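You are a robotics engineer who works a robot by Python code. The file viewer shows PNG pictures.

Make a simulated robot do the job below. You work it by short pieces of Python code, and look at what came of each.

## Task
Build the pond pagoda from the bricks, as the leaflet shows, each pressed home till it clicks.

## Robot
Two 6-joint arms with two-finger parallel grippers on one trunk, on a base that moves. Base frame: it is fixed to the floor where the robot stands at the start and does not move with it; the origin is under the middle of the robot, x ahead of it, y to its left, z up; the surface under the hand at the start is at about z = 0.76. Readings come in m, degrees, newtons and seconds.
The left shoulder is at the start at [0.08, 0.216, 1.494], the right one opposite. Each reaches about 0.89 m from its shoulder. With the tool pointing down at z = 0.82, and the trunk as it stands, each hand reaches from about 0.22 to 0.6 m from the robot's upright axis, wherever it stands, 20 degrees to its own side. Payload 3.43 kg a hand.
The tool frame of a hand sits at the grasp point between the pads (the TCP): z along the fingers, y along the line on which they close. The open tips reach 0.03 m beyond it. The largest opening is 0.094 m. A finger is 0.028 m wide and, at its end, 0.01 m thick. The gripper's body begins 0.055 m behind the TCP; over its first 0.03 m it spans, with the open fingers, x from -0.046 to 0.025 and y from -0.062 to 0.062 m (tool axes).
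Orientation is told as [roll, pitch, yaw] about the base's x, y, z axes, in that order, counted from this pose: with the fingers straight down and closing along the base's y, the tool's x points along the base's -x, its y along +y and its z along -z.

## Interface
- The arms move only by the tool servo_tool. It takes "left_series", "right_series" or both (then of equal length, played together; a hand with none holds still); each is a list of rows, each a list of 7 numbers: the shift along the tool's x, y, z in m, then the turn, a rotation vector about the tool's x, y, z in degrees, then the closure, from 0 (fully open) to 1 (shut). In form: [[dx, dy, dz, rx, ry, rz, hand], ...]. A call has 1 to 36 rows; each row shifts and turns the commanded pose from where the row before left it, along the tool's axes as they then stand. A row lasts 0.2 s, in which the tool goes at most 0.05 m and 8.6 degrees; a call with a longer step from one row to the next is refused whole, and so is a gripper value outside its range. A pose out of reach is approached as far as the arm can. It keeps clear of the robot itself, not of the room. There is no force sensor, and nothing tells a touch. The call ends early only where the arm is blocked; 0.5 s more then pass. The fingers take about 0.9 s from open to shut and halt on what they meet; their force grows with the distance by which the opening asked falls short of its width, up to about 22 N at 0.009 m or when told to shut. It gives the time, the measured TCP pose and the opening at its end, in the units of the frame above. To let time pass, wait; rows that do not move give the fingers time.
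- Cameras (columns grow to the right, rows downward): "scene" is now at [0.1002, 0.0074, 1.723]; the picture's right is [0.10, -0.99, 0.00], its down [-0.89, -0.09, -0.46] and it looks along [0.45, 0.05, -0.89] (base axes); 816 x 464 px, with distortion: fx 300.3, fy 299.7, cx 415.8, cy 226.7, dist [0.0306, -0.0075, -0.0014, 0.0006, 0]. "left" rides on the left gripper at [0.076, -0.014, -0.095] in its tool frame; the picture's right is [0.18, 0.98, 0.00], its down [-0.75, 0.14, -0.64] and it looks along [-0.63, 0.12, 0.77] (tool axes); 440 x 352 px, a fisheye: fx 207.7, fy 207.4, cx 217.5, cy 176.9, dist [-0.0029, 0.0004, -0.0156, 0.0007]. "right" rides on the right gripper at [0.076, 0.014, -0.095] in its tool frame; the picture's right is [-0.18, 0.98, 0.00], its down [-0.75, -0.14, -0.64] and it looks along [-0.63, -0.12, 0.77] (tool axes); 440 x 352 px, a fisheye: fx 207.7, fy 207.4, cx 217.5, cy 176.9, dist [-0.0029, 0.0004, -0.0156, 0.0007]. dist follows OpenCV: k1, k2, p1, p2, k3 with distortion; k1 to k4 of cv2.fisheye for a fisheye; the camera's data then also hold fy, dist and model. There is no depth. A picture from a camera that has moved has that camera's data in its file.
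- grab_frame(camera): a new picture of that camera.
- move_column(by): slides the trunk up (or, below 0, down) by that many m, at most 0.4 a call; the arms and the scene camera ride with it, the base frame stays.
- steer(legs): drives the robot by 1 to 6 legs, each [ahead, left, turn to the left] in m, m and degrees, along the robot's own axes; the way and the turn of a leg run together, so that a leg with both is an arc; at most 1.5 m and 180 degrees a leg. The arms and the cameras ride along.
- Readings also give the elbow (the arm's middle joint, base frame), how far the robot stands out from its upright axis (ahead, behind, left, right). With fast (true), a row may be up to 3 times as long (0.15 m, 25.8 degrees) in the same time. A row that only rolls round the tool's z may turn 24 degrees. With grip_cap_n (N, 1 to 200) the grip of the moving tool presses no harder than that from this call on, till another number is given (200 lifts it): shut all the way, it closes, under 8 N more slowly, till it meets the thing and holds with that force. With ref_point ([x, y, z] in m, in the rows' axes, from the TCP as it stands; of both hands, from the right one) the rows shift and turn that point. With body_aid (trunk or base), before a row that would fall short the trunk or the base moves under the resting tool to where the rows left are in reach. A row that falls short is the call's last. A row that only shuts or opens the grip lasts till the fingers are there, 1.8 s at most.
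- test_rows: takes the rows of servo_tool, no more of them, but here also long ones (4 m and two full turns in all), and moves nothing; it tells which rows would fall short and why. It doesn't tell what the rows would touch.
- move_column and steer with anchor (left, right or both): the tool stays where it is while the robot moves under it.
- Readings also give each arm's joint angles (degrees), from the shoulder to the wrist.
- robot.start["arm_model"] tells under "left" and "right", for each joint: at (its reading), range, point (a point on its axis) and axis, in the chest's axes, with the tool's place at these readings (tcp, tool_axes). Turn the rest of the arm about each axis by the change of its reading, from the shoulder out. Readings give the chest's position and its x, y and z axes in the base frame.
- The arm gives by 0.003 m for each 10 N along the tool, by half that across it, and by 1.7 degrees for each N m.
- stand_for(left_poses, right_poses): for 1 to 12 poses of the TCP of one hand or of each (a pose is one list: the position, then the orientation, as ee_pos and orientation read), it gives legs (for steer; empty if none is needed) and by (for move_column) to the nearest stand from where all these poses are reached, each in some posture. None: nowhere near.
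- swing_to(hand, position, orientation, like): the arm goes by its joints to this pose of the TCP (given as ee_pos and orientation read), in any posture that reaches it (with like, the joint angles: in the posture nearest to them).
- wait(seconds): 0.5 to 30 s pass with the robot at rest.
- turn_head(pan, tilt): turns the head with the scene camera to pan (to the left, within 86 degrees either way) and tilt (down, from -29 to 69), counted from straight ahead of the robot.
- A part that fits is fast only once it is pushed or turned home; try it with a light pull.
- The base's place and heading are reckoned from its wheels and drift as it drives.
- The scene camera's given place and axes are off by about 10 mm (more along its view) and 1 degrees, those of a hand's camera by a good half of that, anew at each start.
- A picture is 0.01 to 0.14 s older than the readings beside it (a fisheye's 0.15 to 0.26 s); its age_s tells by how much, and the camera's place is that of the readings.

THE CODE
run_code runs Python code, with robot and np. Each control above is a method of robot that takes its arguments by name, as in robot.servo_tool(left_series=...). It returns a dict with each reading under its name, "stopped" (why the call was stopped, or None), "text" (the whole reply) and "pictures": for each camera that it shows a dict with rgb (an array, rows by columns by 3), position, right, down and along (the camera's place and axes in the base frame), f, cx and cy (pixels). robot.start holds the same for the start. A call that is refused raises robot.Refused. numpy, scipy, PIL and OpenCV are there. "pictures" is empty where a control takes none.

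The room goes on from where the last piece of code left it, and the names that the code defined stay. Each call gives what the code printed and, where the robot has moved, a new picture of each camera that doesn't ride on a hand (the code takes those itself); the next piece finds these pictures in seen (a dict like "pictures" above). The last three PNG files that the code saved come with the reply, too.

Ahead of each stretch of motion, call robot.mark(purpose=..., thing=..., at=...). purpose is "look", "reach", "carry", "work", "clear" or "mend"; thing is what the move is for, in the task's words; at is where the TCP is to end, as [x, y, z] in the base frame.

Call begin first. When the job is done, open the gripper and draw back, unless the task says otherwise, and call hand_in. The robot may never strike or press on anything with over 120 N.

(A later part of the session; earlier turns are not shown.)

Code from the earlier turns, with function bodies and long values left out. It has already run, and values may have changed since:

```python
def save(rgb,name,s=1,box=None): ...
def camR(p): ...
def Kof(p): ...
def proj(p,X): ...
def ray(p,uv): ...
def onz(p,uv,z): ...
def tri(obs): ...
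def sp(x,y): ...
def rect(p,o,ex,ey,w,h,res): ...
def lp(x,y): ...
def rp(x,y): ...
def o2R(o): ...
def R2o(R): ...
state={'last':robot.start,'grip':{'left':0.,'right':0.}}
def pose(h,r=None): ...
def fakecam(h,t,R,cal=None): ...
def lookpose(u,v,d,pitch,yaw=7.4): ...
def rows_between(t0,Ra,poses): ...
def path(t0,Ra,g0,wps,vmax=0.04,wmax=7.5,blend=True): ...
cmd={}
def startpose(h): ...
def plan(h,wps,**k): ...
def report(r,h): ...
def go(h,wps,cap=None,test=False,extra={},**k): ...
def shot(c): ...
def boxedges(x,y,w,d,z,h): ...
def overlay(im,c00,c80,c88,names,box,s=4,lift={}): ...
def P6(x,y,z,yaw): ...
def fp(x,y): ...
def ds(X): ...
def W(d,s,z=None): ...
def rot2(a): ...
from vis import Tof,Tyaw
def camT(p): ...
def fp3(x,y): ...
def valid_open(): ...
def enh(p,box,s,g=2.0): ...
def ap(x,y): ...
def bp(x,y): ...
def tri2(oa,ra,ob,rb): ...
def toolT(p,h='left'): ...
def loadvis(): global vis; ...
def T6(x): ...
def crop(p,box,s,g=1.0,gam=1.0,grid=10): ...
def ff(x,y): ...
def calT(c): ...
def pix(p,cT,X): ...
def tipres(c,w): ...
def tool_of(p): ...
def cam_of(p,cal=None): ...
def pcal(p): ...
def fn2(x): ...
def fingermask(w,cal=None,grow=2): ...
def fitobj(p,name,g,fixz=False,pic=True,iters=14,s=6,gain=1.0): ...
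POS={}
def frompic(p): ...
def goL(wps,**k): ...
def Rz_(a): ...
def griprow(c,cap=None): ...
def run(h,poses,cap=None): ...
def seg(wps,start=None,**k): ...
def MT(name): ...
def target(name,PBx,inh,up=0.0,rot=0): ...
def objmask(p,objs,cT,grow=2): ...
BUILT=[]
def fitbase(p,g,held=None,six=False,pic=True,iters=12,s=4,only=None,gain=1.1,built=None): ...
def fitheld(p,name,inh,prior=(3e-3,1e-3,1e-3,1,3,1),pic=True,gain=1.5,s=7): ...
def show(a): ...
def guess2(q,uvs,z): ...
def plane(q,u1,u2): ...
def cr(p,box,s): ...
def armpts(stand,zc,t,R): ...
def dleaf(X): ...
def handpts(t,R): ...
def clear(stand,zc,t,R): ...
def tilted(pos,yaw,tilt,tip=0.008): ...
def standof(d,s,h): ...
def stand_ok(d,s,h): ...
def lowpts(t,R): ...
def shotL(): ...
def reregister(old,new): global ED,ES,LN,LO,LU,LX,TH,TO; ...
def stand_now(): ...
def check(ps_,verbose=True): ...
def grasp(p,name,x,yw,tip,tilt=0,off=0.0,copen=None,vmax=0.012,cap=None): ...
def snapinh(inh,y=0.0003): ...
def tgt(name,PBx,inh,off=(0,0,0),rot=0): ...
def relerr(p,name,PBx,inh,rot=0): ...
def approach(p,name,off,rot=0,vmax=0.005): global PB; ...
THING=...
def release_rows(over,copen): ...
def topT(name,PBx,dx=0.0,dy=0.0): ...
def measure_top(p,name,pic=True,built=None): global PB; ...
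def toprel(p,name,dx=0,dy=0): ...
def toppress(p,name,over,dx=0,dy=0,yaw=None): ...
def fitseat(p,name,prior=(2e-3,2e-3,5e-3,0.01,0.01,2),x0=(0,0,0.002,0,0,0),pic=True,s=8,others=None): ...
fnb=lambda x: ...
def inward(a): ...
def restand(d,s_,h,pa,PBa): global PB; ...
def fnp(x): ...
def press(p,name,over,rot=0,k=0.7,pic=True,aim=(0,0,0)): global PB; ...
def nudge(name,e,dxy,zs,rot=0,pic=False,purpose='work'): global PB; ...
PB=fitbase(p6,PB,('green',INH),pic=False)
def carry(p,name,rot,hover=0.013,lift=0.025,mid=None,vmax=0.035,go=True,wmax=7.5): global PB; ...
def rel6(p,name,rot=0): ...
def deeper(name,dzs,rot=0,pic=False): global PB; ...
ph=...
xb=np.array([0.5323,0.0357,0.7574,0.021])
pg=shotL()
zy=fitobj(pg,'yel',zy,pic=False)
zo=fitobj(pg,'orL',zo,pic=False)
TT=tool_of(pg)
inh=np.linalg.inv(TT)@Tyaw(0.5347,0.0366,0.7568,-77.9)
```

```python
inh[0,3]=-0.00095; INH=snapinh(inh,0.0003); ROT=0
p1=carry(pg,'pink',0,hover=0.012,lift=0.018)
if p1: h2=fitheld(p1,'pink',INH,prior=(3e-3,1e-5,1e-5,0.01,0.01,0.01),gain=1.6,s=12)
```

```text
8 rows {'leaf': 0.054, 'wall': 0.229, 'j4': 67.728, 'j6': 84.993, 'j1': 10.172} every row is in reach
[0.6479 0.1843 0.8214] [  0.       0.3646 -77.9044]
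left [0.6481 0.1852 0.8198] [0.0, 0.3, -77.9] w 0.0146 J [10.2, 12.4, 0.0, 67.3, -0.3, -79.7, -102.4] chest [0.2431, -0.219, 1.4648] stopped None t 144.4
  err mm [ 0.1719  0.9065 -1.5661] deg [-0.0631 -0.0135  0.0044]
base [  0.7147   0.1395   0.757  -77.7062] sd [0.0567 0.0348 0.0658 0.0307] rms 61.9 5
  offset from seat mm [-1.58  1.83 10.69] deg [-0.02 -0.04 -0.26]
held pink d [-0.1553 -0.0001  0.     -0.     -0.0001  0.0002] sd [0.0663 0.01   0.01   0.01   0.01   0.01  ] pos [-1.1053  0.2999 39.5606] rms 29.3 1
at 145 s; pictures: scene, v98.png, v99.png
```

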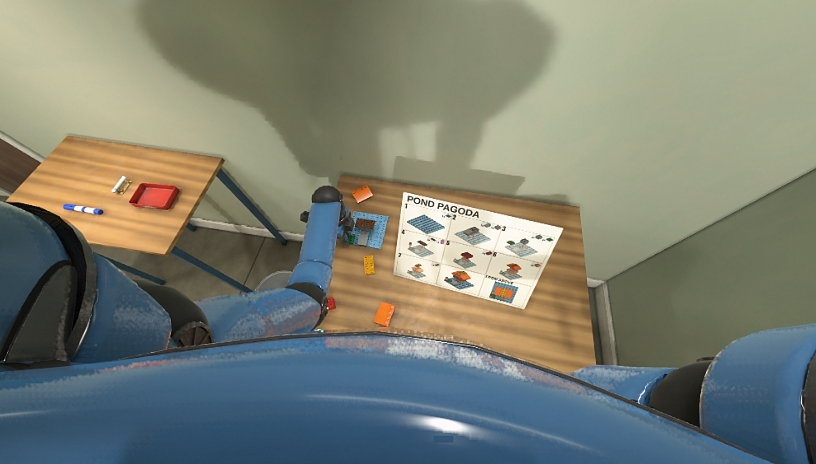

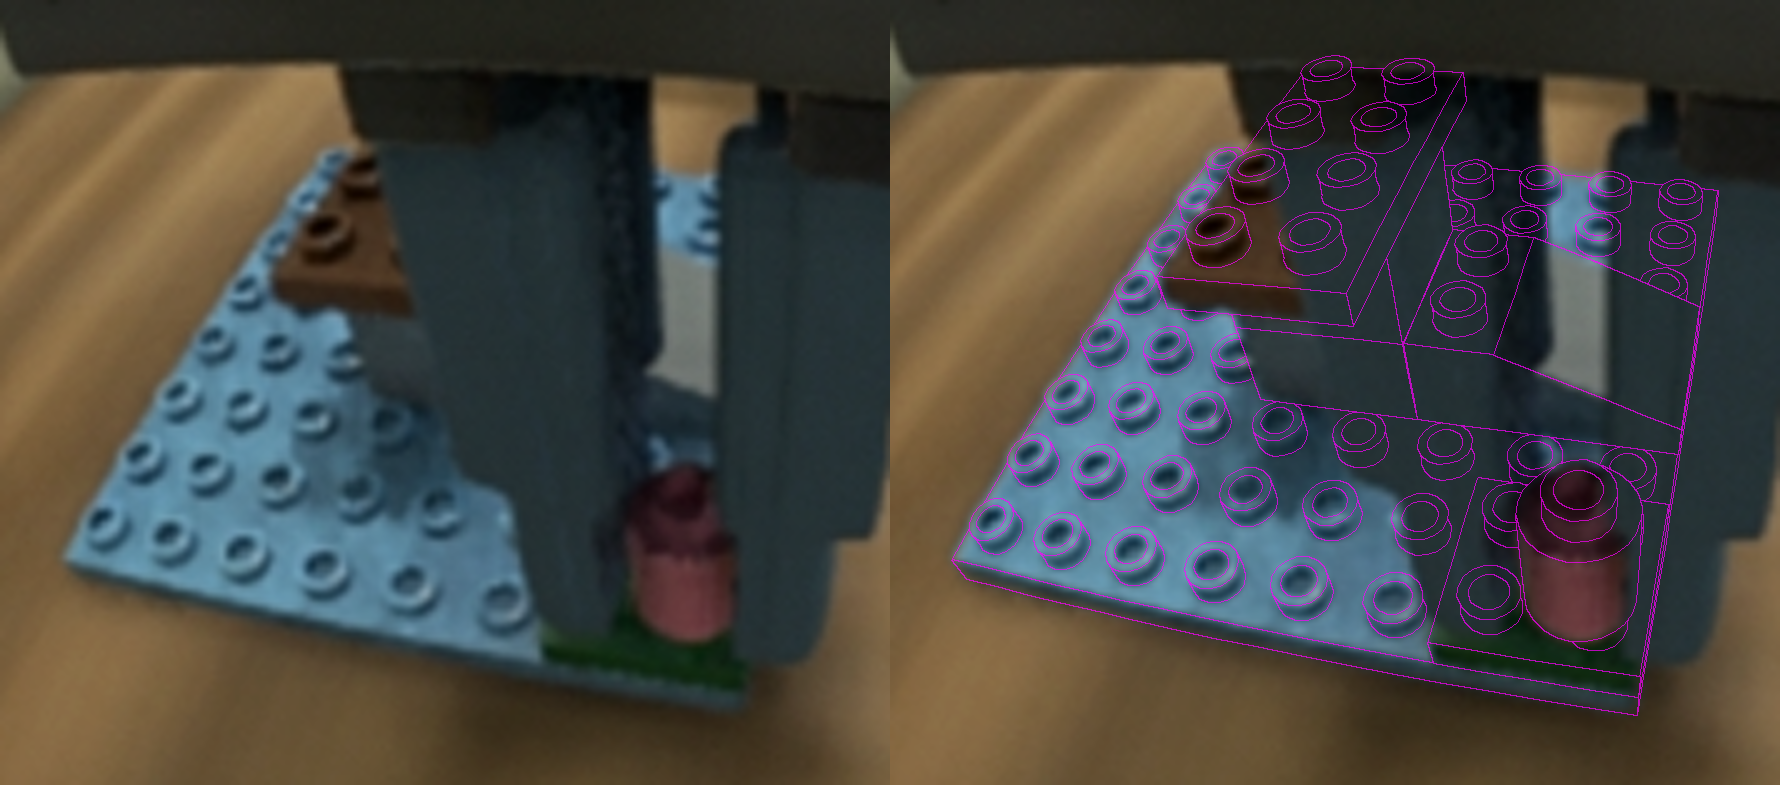

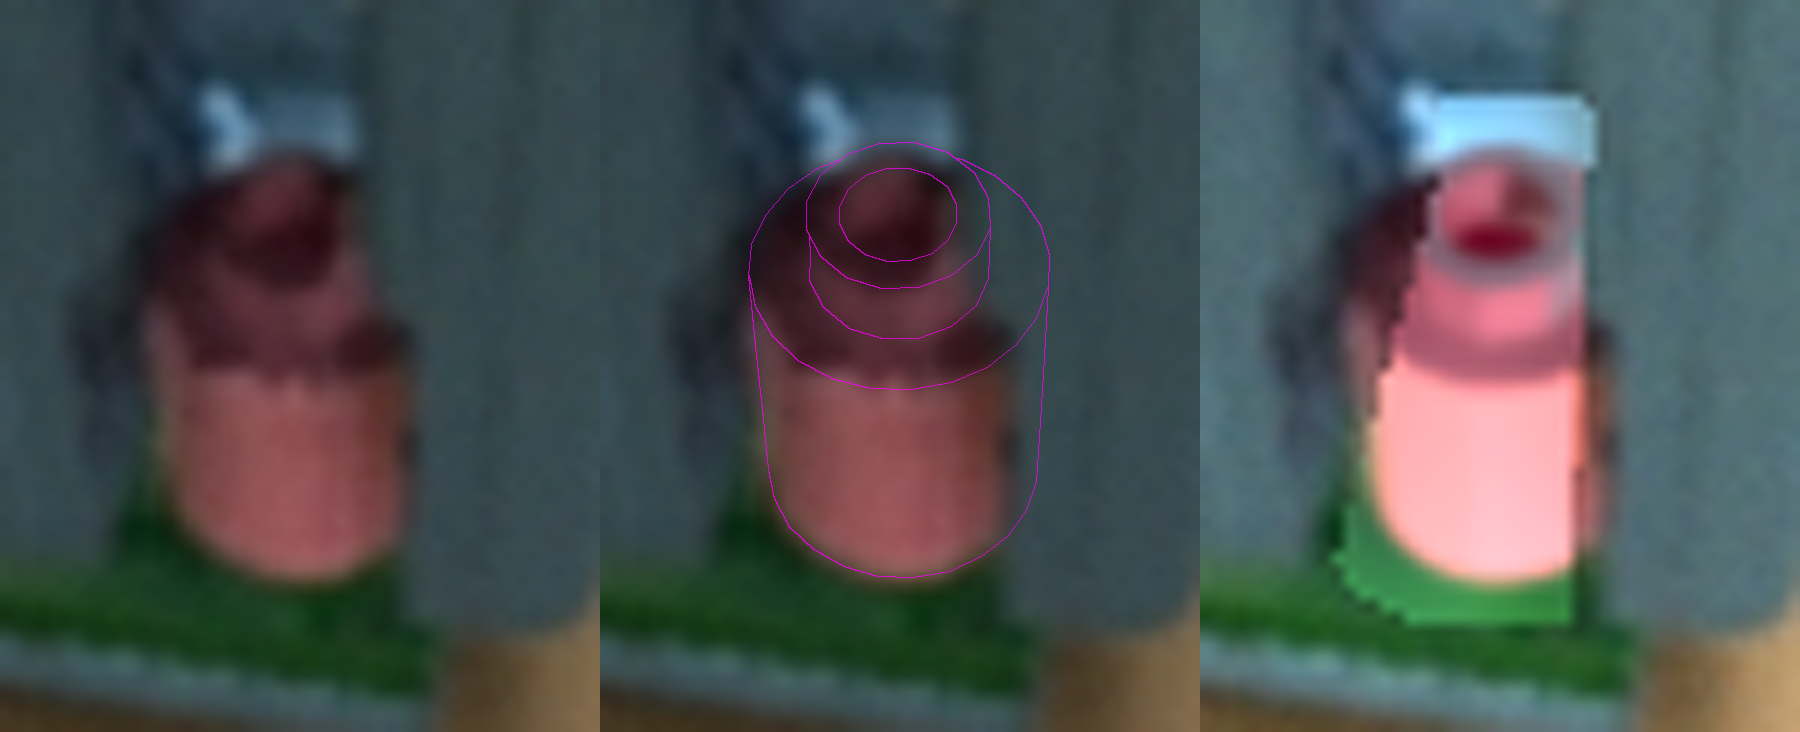

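```python
INH[0,3]=-0.0009
p2,e,rv=approach(p1,'pink',(0,0.0002,0.0054),0); rel6(p2,'pink')
```

```text
left [0.6467 0.1821 0.8162] [0.0, 0.4, -78.0] w 0.0146 J [9.9, 12.3, 0.0, 66.7, -0.4, -78.9, -102.2] chest [0.2431, -0.2191, 1.4648] stopped None t 145.6
  err mm [-1.1221 -0.7631  1.4702] deg [ 0.0346  0.0075 -0.2938]
base [  0.7148   0.1387   0.7573 -77.8005] sd [0.0593 0.0366 0.0678 0.0321] rms 65.4 11
  offset from seat mm [ 0.4  -0.21  6.26] deg [ 0.01 -0.1  -0.23]
base [  0.7149   0.1386   0.7572 -77.7958   0.0515  -0.0891] sd [0.063  0.0434 0.0691 0.0359 0.0462 0.0558] rms 65.3 3
  six: offset from seat mm [ 0.34 -0.25  6.43] deg [-0.04 -0.01 -0.24]
at 146 s; pictures: scene
```

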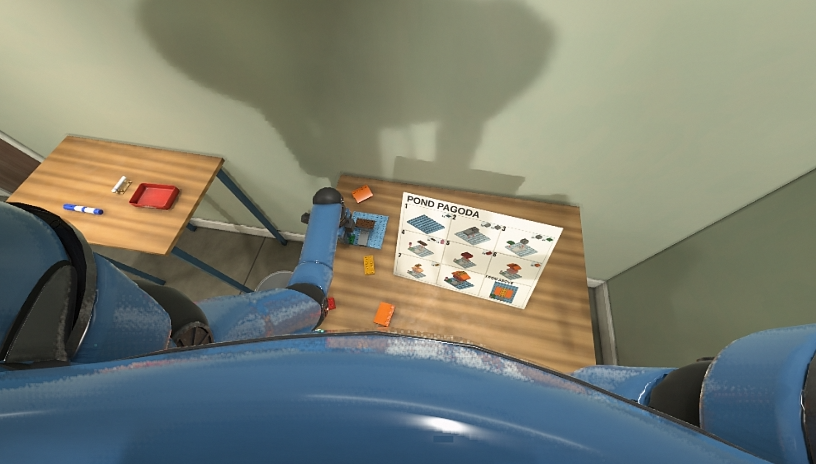

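```python
p3,e3,rv=nudge('pink',e,(-0.15,0.35),[4.6,3.2,1.5,-0.5])
rel6(p3,'pink'); h2=fitheld(p3,'pink',INH,prior=(3e-3,1e-5,1e-5,0.01,0.01,0.01),gain=1.6,s=12)
```

```text
left [0.6475 0.1823 0.8096] [0.0, 0.4, -78.0] w 0.0146 J [9.9, 12.8, 0.0, 64.8, -0.4, -77.6, -102.2] chest [0.2428, -0.2186, 1.4645] stopped None t 147.2
  err mm [-0.6325 -0.7836  1.626 ] deg [ 0.0346  0.0075 -0.2938]
base [  0.7145   0.1385   0.7569 -77.7965] sd [0.0679 0.0402 0.0734 0.0349] rms 70.1 4
  offset from seat mm [0.3  0.41 0.23] deg [-0.02 -0.02 -0.24]
base [  0.7144   0.1385   0.7568 -77.8121   0.0357   0.0436] sd [0.0729 0.0479 0.0814 0.0389 0.0497 0.0644] rms 69.9 8
  six: offset from seat mm [0.31 0.44 0.26] deg [-0.05 -0.06 -0.22]
held pink d [-0.1547  0.0009 -0.0001  0.0001  0.      0.0001] sd [0.0816 0.01   0.01   0.01   0.01   0.01  ] pos [-1.0547  0.3009 39.5605] rms 36.2 2
at 148 s; pictures: scene, v100.png
```

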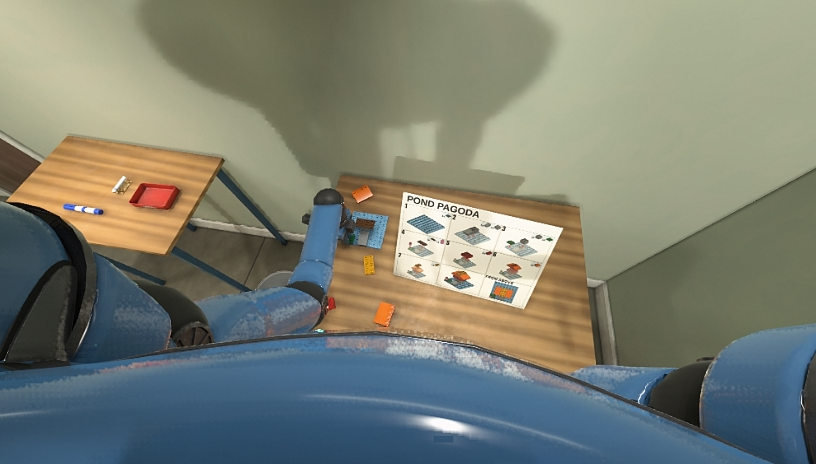

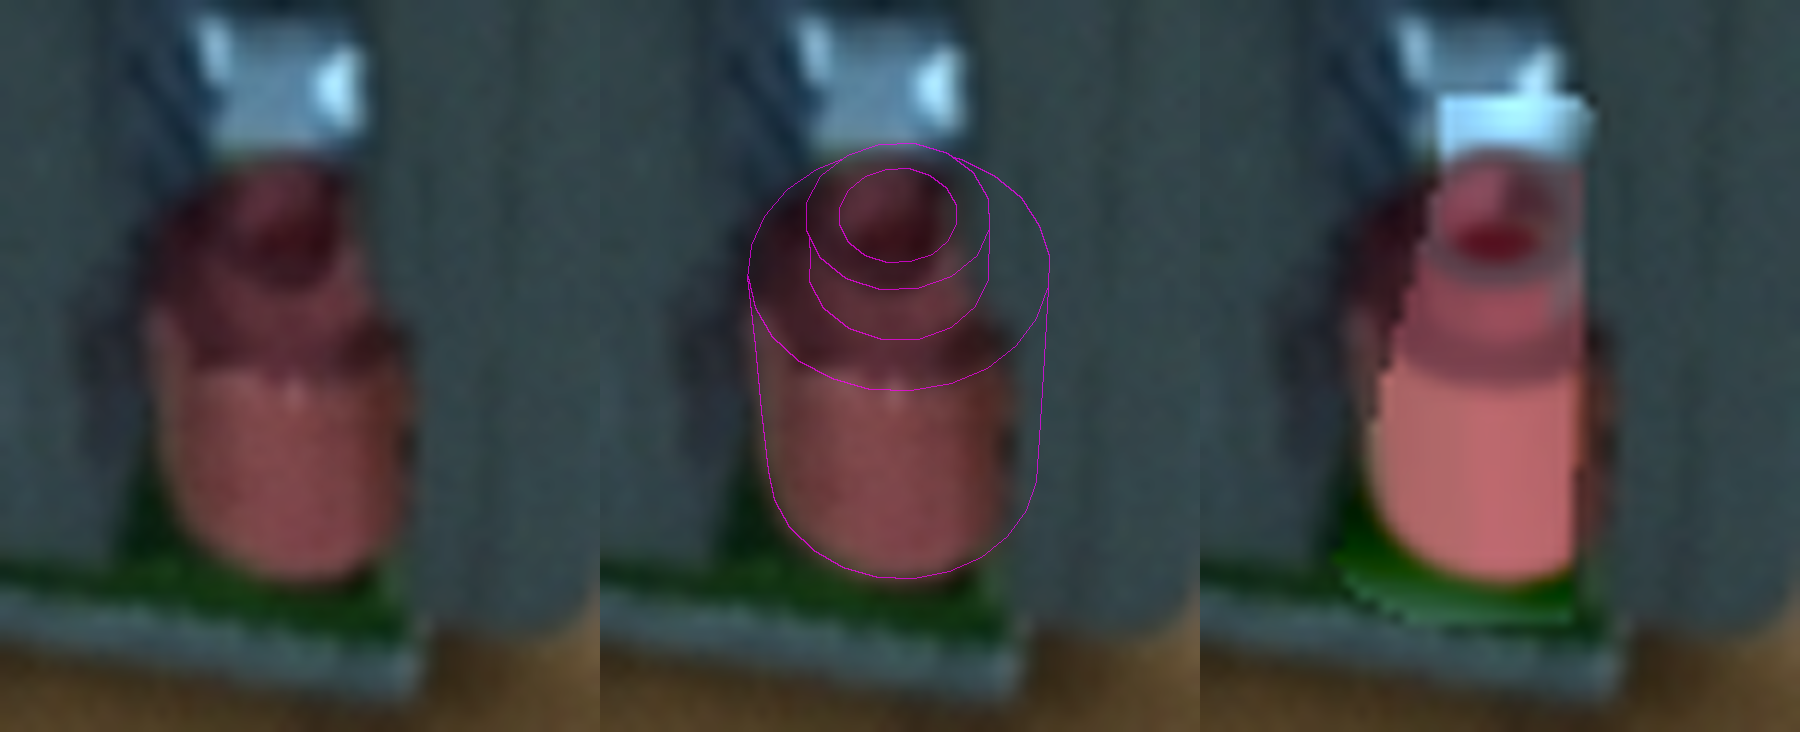

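```python
p4,e4,rv=deeper('pink',[2.5,4.5,5.5],pic=True)
h2=fitheld(p4,'pink',INH,prior=(3e-3,1e-5,1e-5,0.01,0.01,0.01),gain=1.6,s=12,pic=False)
```

```text
left [0.6481 0.1828 0.8097] [0.1, 0.4, -78.0] w 0.0146 J [9.9, 12.9, 0.0, 64.3, -0.4, -77.1, -102.2] chest [0.2413, -0.2196, 1.4648] stopped None t 148.3
  err mm [-0.0325 -0.2836  7.226 ] deg [ 0.0557 -0.0903 -0.2945]
base [  0.7144   0.1389   0.7573 -77.8651] sd [0.0631 0.041  0.0668 0.0344] rms 68.7 3
  offset from seat mm [ 0.44  0.42 -0.9 ] deg [ 0.14  0.04 -0.17]
  give mm [-0.26 -1.06  6.28]
held pink d [-0.0842  0.0009  0.      0.0002  0.0002 -0.0001] sd [0.0721 0.01   0.01   0.01   0.01   0.01  ] pos [-0.9842  0.3009 39.5605] rms 34.7 3
at 149 s; pictures: scene, v101.png
```

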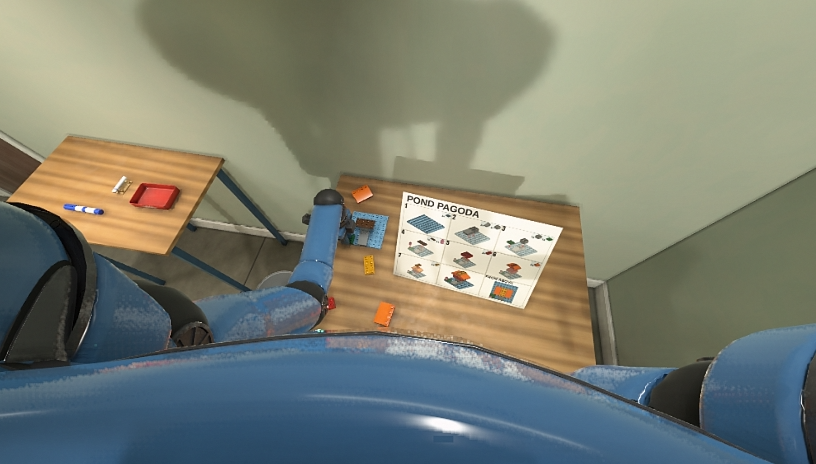

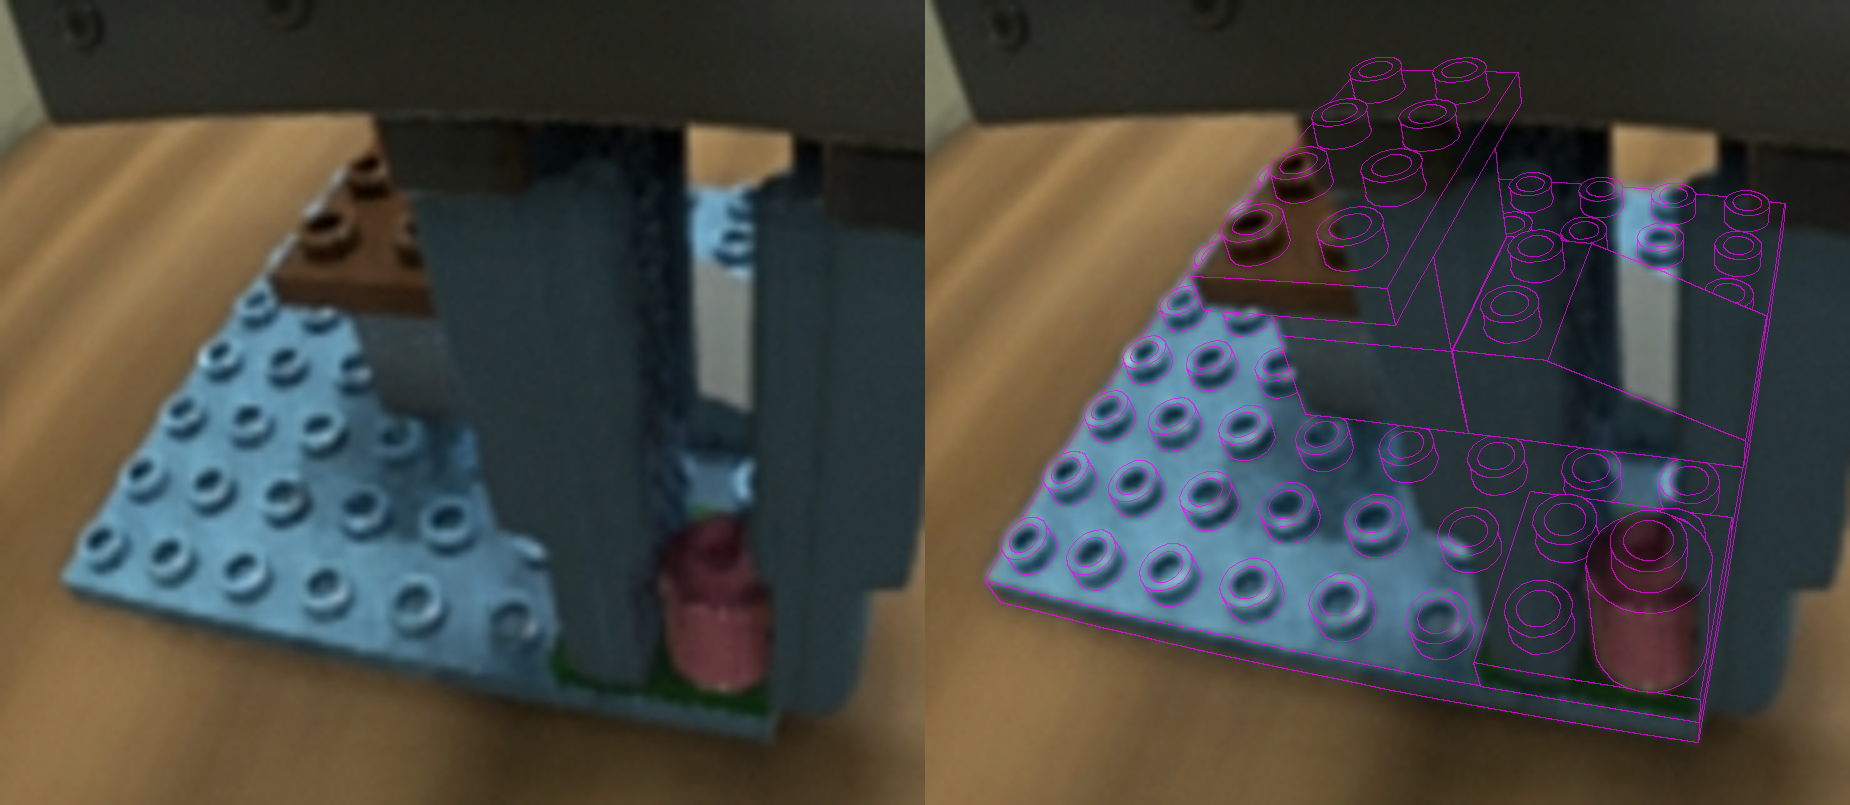

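```python
BUILT.append('pink')
r=state['last']; print({k:v for k,v in r.items() if k not in('pictures','text')})
```

```text
{'stopped': None, 'clock': 148.8, 'left_ee_pos': [0.6481, 0.1828, 0.8097], 'left_orientation': [0.1, 0.4, -78.0], 'left_gripper_width': 0.0146, 'left_joint angles': [9.9, 12.9, 0.0, 64.4, -0.4, -77.1, -102.2], 'left_elbow': [0.3736, 0.0599, 1.1177], 'right_ee_pos': [0.3997, -0.6744, 0.9699], 'right_orientation': [0.0, -0.2, 69.4], 'right_gripper_width': 0.0941, 'right_joint angles': [98.8, -12.8, 0.0, 122.5, -0.1, -109.7, -153.9], 'right_elbow': [0.3693, -0.3645, 1.1032], 'trunk travel left (down, up)': [-0.796, 0.044], 'robot x, y, heading': [0.2401, -0.2177, 14.3], 'stands out': [0.541, 0.379, 0.393, 0.56], 'chest position': [0.2413, -0.2196, 1.4647], 'chest axes': [[0.9689, 0.2476, 0.0011], [-0.2476, 0.9689, 0.0005], [-0.0009, -0.0008, 1.0]], 'head pan, tilt': [8.1, 62.0]}
at 149 s; pictures: none, as the robot has not moved
```

```python
st,zc=stand_now(); print(st,zc, ds(np.array([0.3997,-0.6744])), ds(POS['red2'][:2]), ds(PB[:2]))
def ev(zc,t,R):
    a=clear(st,zc,t,R)
    if a is None: return 'out'
    return 'leaf %.3f wall %.3f j1 %.0f j2 %.0f j4 %.0f j6 %.0f in %.3f'%(a['leaf'],a['wall'],a['j1'],a['j2'],a['j4'],a['j6'],inward(a))
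p2r=POS['red2']
for z in (1.40,1.36,1.33,1.30):
    for tl in (15,20,24,27,30):
        g,Rg=tilted(p2r,p2r[3]-90,tl,0.008); print(z,tl,'grasp',ev(z,g,Rg),'| up',ev(z,g+[0,0,0.03],Rg))
```

```text
[0.2413, -0.2196, 14.3] 1.4647 [[-0.1056  0.8837]] [[0.5014 0.3418]] [[0.3893 0.1657]]
1.4 15 grasp out | up out
1.4 20 grasp out | up out
1.4 24 grasp out | up out
1.4 27 grasp out | up out
1.4 30 grasp out | up out
1.36 15 grasp out | up leaf 0.009 wall 0.064 j1 -10 j2 43 j4 36 j6 76 in 0.048
1.36 20 grasp leaf 0.020 wall 0.065 j1 -8 j2 49 j4 18 j6 64 in 0.043 | up leaf 0.022 wall 0.065 j1 -8 j2 42 j4 38 j6 76 in 0.039
1.36 24 grasp leaf 0.032 wall 0.065 j1 -7 j2 48 j4 18 j6 64 in 0.035 | up leaf 0.033 wall 0.065 j1 -7 j2 41 j4 38 j6 75 in 0.032
1.36 27 grasp leaf 0.041 wall 0.066 j1 -6 j2 49 j4 15 j6 62 in 0.030 | up leaf 0.041 wall 0.066 j1 -6 j2 41 j4 38 j6 75 in 0.026
1.36 30 grasp out | up leaf 0.050 wall 0.066 j1 -5 j2 41 j4 37 j6 74 in 0.021
1.33 15 grasp leaf 0.003 wall 0.064 j1 -10 j2 43 j4 36 j6 76 in 0.048 | up leaf 0.005 wall 0.064 j1 -10 j2 41 j4 46 j6 83 in 0.047
1.33 20 grasp leaf 0.019 wall 0.065 j1 -8 j2 42 j4 38 j6 76 in 0.039 | up leaf 0.020 wall 0.065 j1 -8 j2 40 j4 47 j6 82 in 0.037
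1.33 24 grasp leaf 0.031 wall 0.065 j1 -7 j2 41 j4 38 j6 75 in 0.032 | up leaf 0.032 wall 0.065 j1 -7 j2 39 j4 48 j6 82 in 0.030
1.33 27 grasp leaf 0.040 wall 0.066 j1 -6 j2 41 j4 38 j6 75 in 0.026 | up leaf 0.041 wall 0.066 j1 -6 j2 39 j4 47 j6 81 in 0.025
1.33 30 grasp leaf 0.049 wall 0.066 j1 -5 j2 41 j4 37 j6 74 in 0.021 | up leaf 0.050 wall 0.066 j1 -5 j2 38 j4 47 j6 81 in 0.021
1.3 15 grasp leaf 0.004 wall 0.064 j1 -10 j2 41 j4 46 j6 83 in 0.047 | up leaf 0.003 wall 0.064 j1 -10 j2 40 j4 53 j6 89 in 0.046
1.3 20 grasp leaf 0.019 wall 0.065 j1 -8 j2 40 j4 47 j6 82 in 0.037 | up leaf 0.019 wall 0.065 j1 -8 j2 39 j4 54 j6 88 in 0.037
1.3 24 grasp leaf 0.032 wall 0.065 j1 -7 j2 39 j4 48 j6 82 in 0.030 | up leaf 0.032 wall 0.065 j1 -7 j2 38 j4 55 j6 88 in 0.030
1.3 27 grasp leaf 0.040 wall 0.066 j1 -6 j2 39 j4 47 j6 81 in 0.025 | up leaf 0.040 wall 0.066 j1 -6 j2 38 j4 55 j6 87 in 0.025
1.3 30 grasp leaf 0.049 wall 0.066 j1 -5 j2 38 j4 47 j6 81 in 0.021 | up leaf 0.049 wall 0.066 j1 -5 j2 37 j4 54 j6 86 in 0.020
at 149 s; pictures: none, as the robot has not moved
```

```python
TL=26
g,Rg=tilted(p2r,p2r[3]-90,TL,0.008); hov=g+[0,0,0.03]
t0,R=cmd['left']; t1=t0+[0,0,0.0066]; up=np.r_[t1[:2]+[0.004,0],0.862]; c=0.47
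print(g,hov,up,ev(1.33,up,R),ev(1.4647,up,R))
pth=seg([(np.array([0.72,0.145,0.872]),o2R([0,-10,-76]),c),(np.array([0.80,0.065,0.858]),o2R([0,-23,-72]),c),(hov,Rg,c)],start=(up,R,c),vmax=0.033)
for t,Rr,_ in pth: print(t,R2o(Rr),ev(1.33,t,Rr),'tip z %.3f'%(t+0.0325*Rr[:,2]-[0,0,0.014*abs(Rr[2,0])])[2])
```

```text
[0.8599 0.006  0.7985] [0.8599 0.006  0.8285] [0.6521 0.1831 0.862 ] leaf 0.147 wall 0.226 j1 10 j2 13 j4 99 j6 112 in -0.020 leaf 0.147 wall 0.226 j1 10 j2 11 j4 76 j6 88 in -0.018
[0.667  0.1747 0.8642] [  0.0264  -1.9083 -77.3333] leaf 0.138 wall 0.213 j1 9 j2 14 j4 97 j6 112 in -0.020 tip z 0.831
[0.6941 0.1595 0.8682] [  0.0367  -6.0412 -76.6553] leaf 0.122 wall 0.191 j1 8 j2 18 j4 92 j6 111 in -0.020 tip z 0.834
[0.7209 0.1441 0.8718] [  0.0053 -10.15   -75.9549] leaf 0.108 wall 0.168 j1 7 j2 21 j4 88 j6 110 in -0.019 tip z 0.837
[0.7429 0.1221 0.868 ] [  0.0955 -13.7173 -74.8802] leaf 0.091 wall 0.152 j1 5 j2 23 j4 84 j6 107 in -0.014 tip z 0.833
[0.7648 0.1002 0.8642] [  0.1172 -17.2855 -73.7927] leaf 0.081 wall 0.135 j1 3 j2 25 j4 79 j6 104 in -0.010 tip z 0.829
[0.7868 0.0782 0.8603] [  0.067  -20.8535 -72.6829] leaf 0.074 wall 0.119 j1 1 j2 27 j4 74 j6 100 in -0.004 tip z 0.825
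[0.8084 0.0567 0.8539] [  0.0064 -23.4194 -71.7423] leaf 0.068 wall 0.103 j1 -1 j2 30 j4 68 j6 95 in 0.003 tip z 0.818
[0.8294 0.036  0.8435] [  0.0134 -24.4727 -71.0915] leaf 0.064 wall 0.088 j1 -3 j2 33 j4 61 j6 90 in 0.012 tip z 0.808
[0.8504 0.0153 0.8332] [  0.0072 -25.526  -70.4353] leaf 0.046 wall 0.073 j1 -5 j2 37 j4 52 j6 85 in 0.022 tip z 0.798
[0.8599 0.006  0.8285] [ -0.     -26.     -70.1381] leaf 0.038 wall 0.066 j1 -6 j2 39 j4 48 j6 82 in 0.027 tip z 0.793
at 149 s; pictures: none, as the robot has not moved
```

```python
robot.mark(purpose='clear',thing=THING['pink'],at=[float(v) for v in up])
ps0=[(t0+[0,0,0.004],R,1),(t1,R,1),(t1,R,0.68),(t1+[0,0,0.010],R,0.68),(t1+[0,0,0.028],R,0.66),(up-[0.001,0,0.008],R,0.55),(up,R,c)]
if check(ps0):
    run('left',ps0)
    robot.mark(purpose='reach',thing=THING['redR'],at=[float(v) for v in g])
    r=robot.move_column(by=-0.125,anchor='left'); state['last']=r; report(r,'left'); print(r['text'][:900])
    pp=shotL(); frompic(pp); PB=fitbase(pp,PB,pic=True,s=5)
```

```text
7 rows {'leaf': 0.144, 'wall': 0.226, 'j4': 63.293, 'j6': 87.589, 'j1': 9.977} every row is in reach
left [0.6517 0.184  0.8635] [-0.4, 0.4, -78.1] w 0.0494 J [9.7, 11.3, 0.0, 76.8, -0.4, -88.3, -102.0] chest [0.2429, -0.2174, 1.4644] stopped None t 151.2
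  err mm [-0.4325  0.9164  1.5   ] deg [-0.0492  0.3985 -0.3911]
left [0.6518 0.1839 0.8634] [-0.4, 0.4, -78.1] w 0.0494 J [9.7, 12.1, 0.0, 97.8, -0.4, -110.1, -102.2] chest [0.2414, -0.2197, 1.3417] stopped None t 153.6
clock: 153.6
left_ee_pos: [0.6518, 0.1839, 0.8634]
left_orientation: [-0.4, 0.4, -78.1]
left_gripper_width: 0.0494
left_joint angles: [9.7, 12.1, 0.0, 97.8, -0.4, -110.1, -102.2]
left_elbow: [0.3705, 0.0525, 0.9933]
right_ee_pos: [0.3998, -0.6737, 0.8454]
right_orientation: [0.0, 0.0, 69.4]
right_gripper_width: 0.0941
right_joint angles: [98.8, -12.8, 0.0, 122.2, -0.1, -109.4, -153.8]
right_elbow: [0.3675, -0.3616, 0.9835]
trunk travel left (down, up): [-0.671, 0.169]
robot x, y, heading: [0.2401, -0.2177, 14.3]
stands out: [0.546, 0.379, 0.392, 0.56]
chest position: [0.2414, -0.2197, 1.3417]
chest axes: [[0.9689, 0.2476, -0.0001], [-0.2476, 0.9689, 0.0], [0.0001, 0.0, 1.0]]
head pan, tilt: [8.1, 62.0]
base [  0.7139   0.139    0.7569 -77.8981] sd [0.0387 0.0375 0.068  0.0252] rms 30.6 4
at 154 s; pictures: scene, v102.png
```

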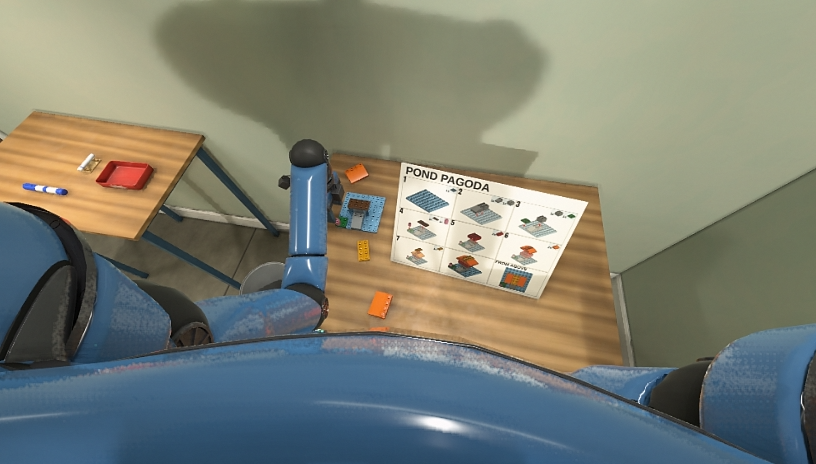

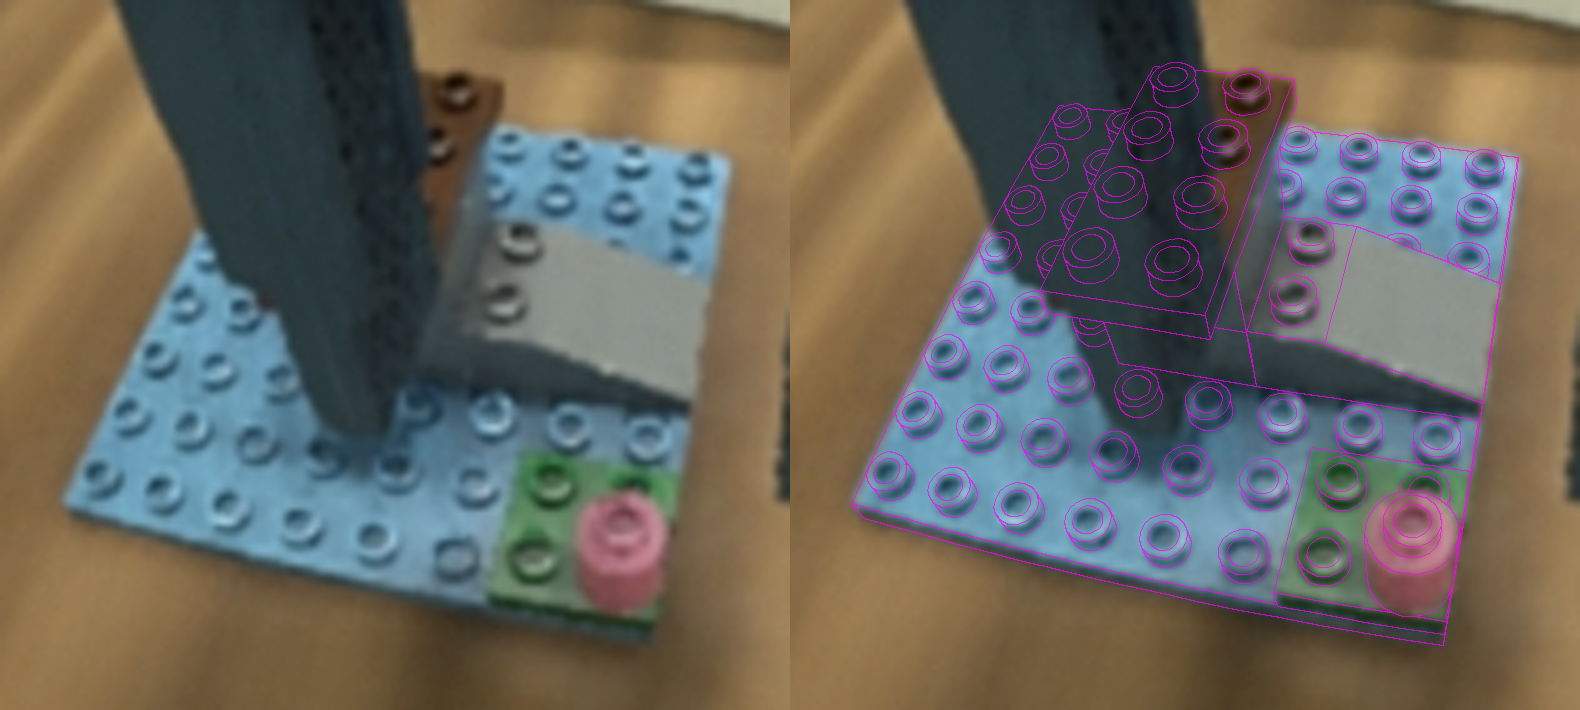

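```python
pth=seg([(np.array([0.72,0.145,0.872]),o2R([0,-10,-76]),c),(np.array([0.80,0.065,0.858]),o2R([0,-23,-72]),c),(hov+[0,0.003,0.004],Rg,c)],vmax=0.033)
if check(pth):
    run('left',pth); ph=shotL()
    xb=fitobj(ph,'redR',POS['red2'],fixz=True,gain=1.3)
    xf=fitobj(ph,'redR',xb,fixz=False,pic=False)
    show(crop(ph,(0,0,440,352),3,1.2,grid=0))
```

```text
10 rows {'leaf': 0.041, 'wall': 0.065, 'j4': 45.222, 'j6': 109.982, 'j1': 9.037} every row is in reach
left [0.8589 0.0095 0.8357] [0.4, -26.4, -69.9] w 0.0494 J [-5.8, 38.1, 0.0, 47.6, 26.0, -80.6, -81.6] chest [0.2411, -0.2196, 1.3417] stopped None t 156.6
  err mm [-0.9928  0.517   3.199 ] deg [-0.2533 -0.474   0.4147]
redR [ 0.8628 -0.0074  0.7574 19.6463] sd [0.0298 0.0374 0.0099 0.0745] rms 14.2 6
redR [ 0.8628 -0.0075  0.7573 19.6001] sd [0.0452 0.0789 0.0827 0.0722] rms 14.2 2
at 157 s; pictures: scene, v103.png, v104.png
```

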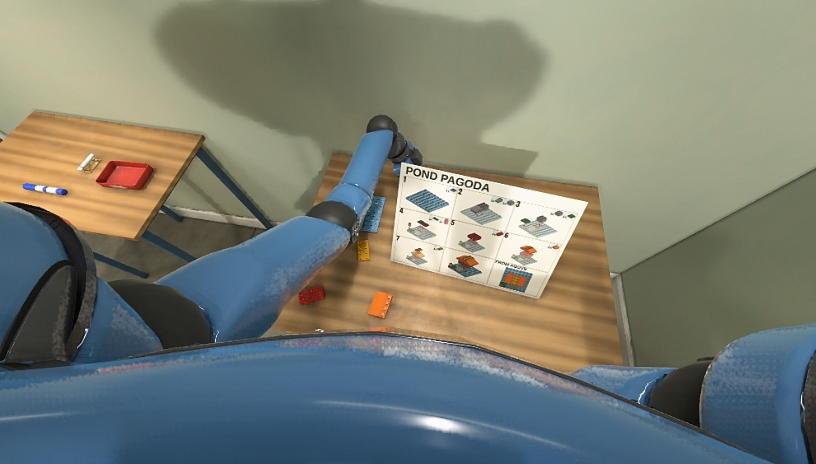

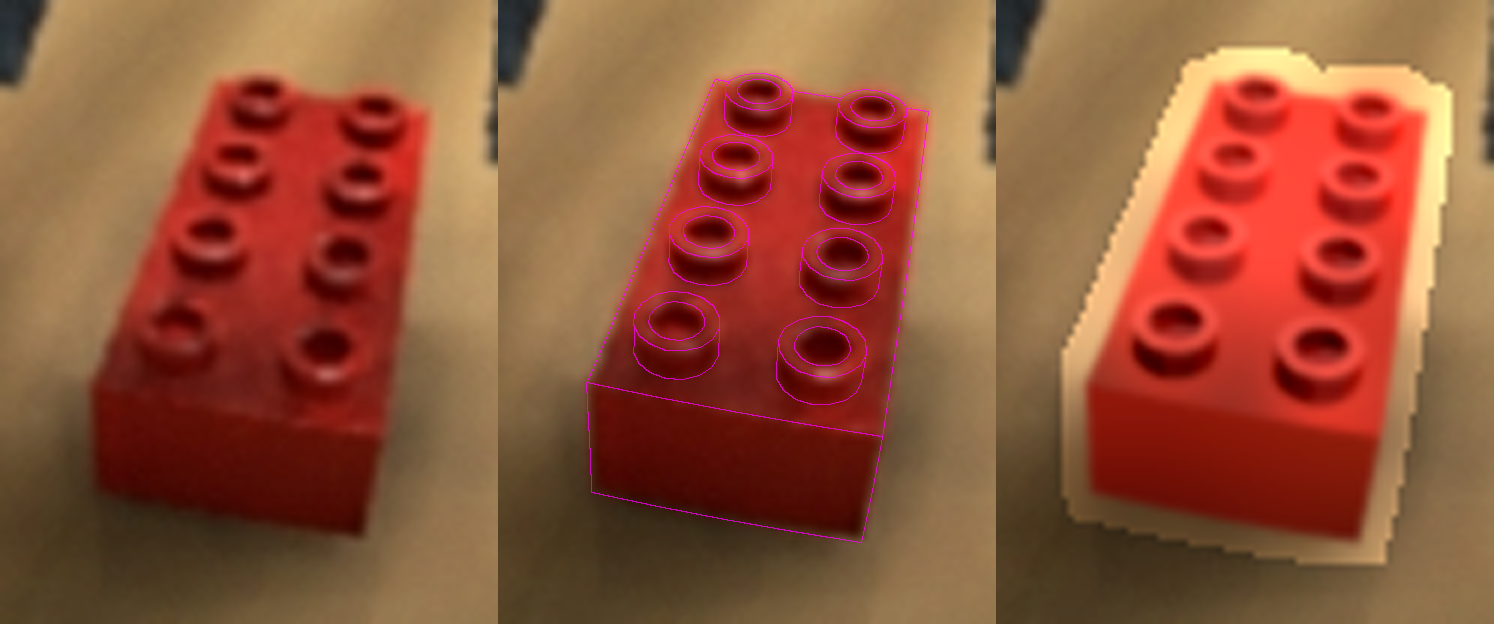

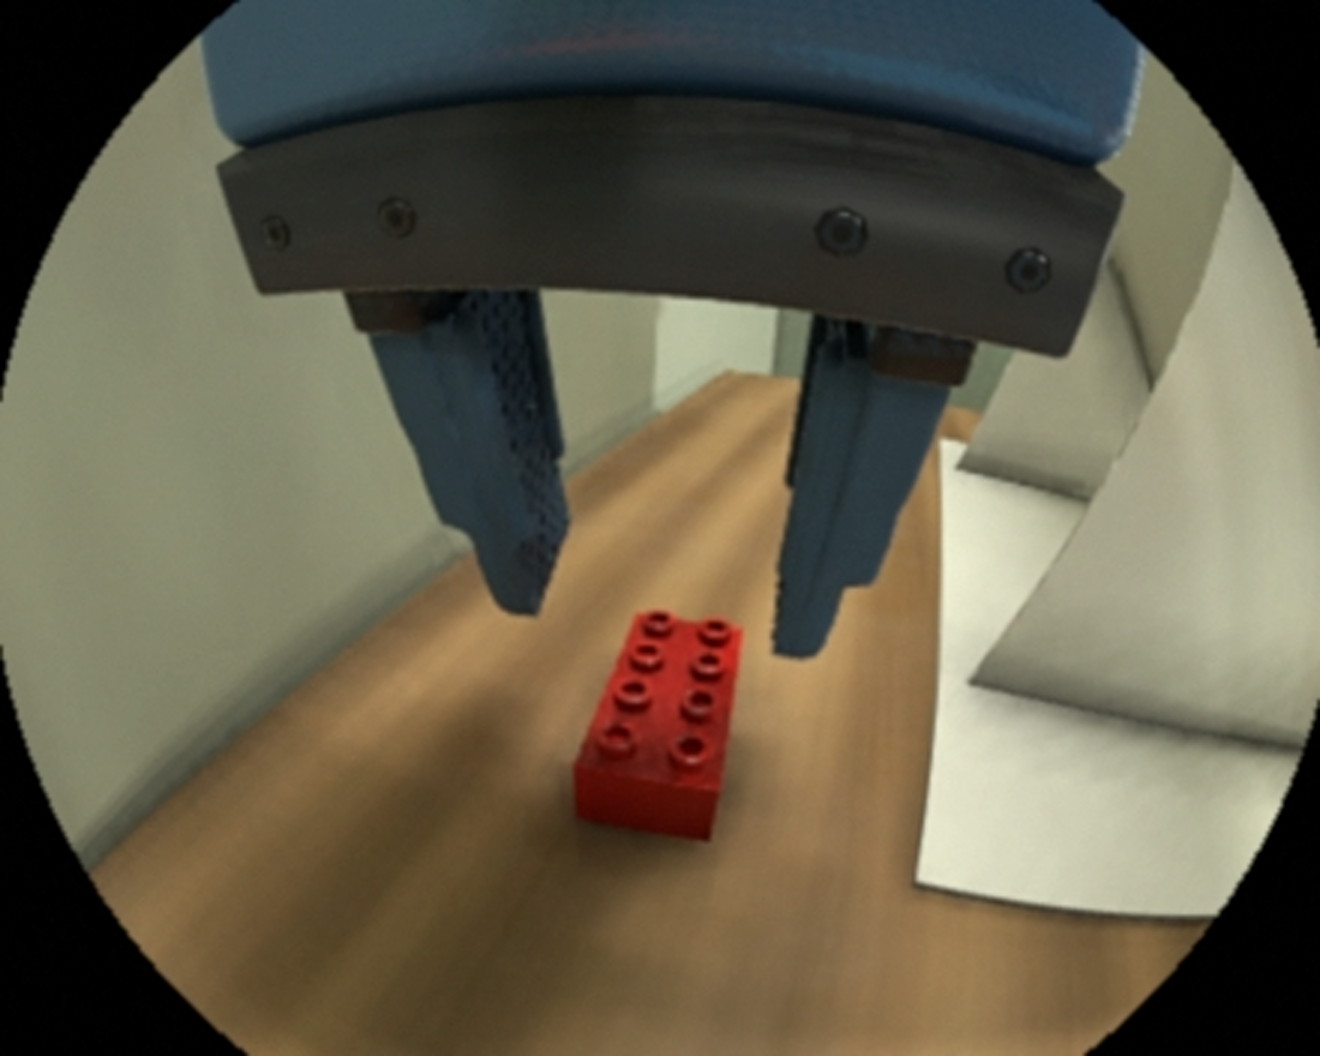

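```python
pg,inh=grasp(ph,'redR',xb,xb[3]-90,0.008,tilt=TL,off=0.005)
pg=shotL(); xx=fitobj(pg,'redR',xb,fixz=True,gain=1.3,pic=False); xf=fitobj(pg,'redR',xx,gain=1.3)
for x_ in (xx,xf): print((np.linalg.inv(tool_of(pg))@Tyaw(*x_))[:3,3]*1e3)
```

```text
6 rows {'leaf': 0.033, 'wall': 0.065, 'j4': 32.949, 'j6': 79.283, 'j1': 6.634} every row is in reach
left [0.8604 0.0001 0.7968] [-0.1, -25.8, -70.2] w 0.0309 J [-6.8, 42.2, 0.0, 33.7, 26.6, -72.1, -85.3] chest [0.242, -0.2185, 1.3391] stopped None t 159.5
  err mm [ 0.331  -0.1375 -1.701 ] deg [0.1579 0.1522 0.1101]
tool [ 0.8604 -0.0001  0.7965] aim [0.8601 0.0002 0.7985]
redR [ 0.8631 -0.0073  0.7574 18.9133] sd [0.0455 0.0476 0.0099 0.1057] rms 34.2 9
in hand mm [10.1519  0.1766 38.5727]
redR [ 0.8631 -0.0073  0.7574 19.0361] sd [0.0435 0.0473 0.0099 0.1021] rms 33.0 6
redR [ 0.8635 -0.008   0.7569 19.099 ] sd [0.0607 0.097  0.0722 0.1081] rms 32.7 6
[10.1416  0.2008 38.5832]
[ 9.6615  0.3595 39.3283]
at 160 s; pictures: scene, v105.png, v106.png
```

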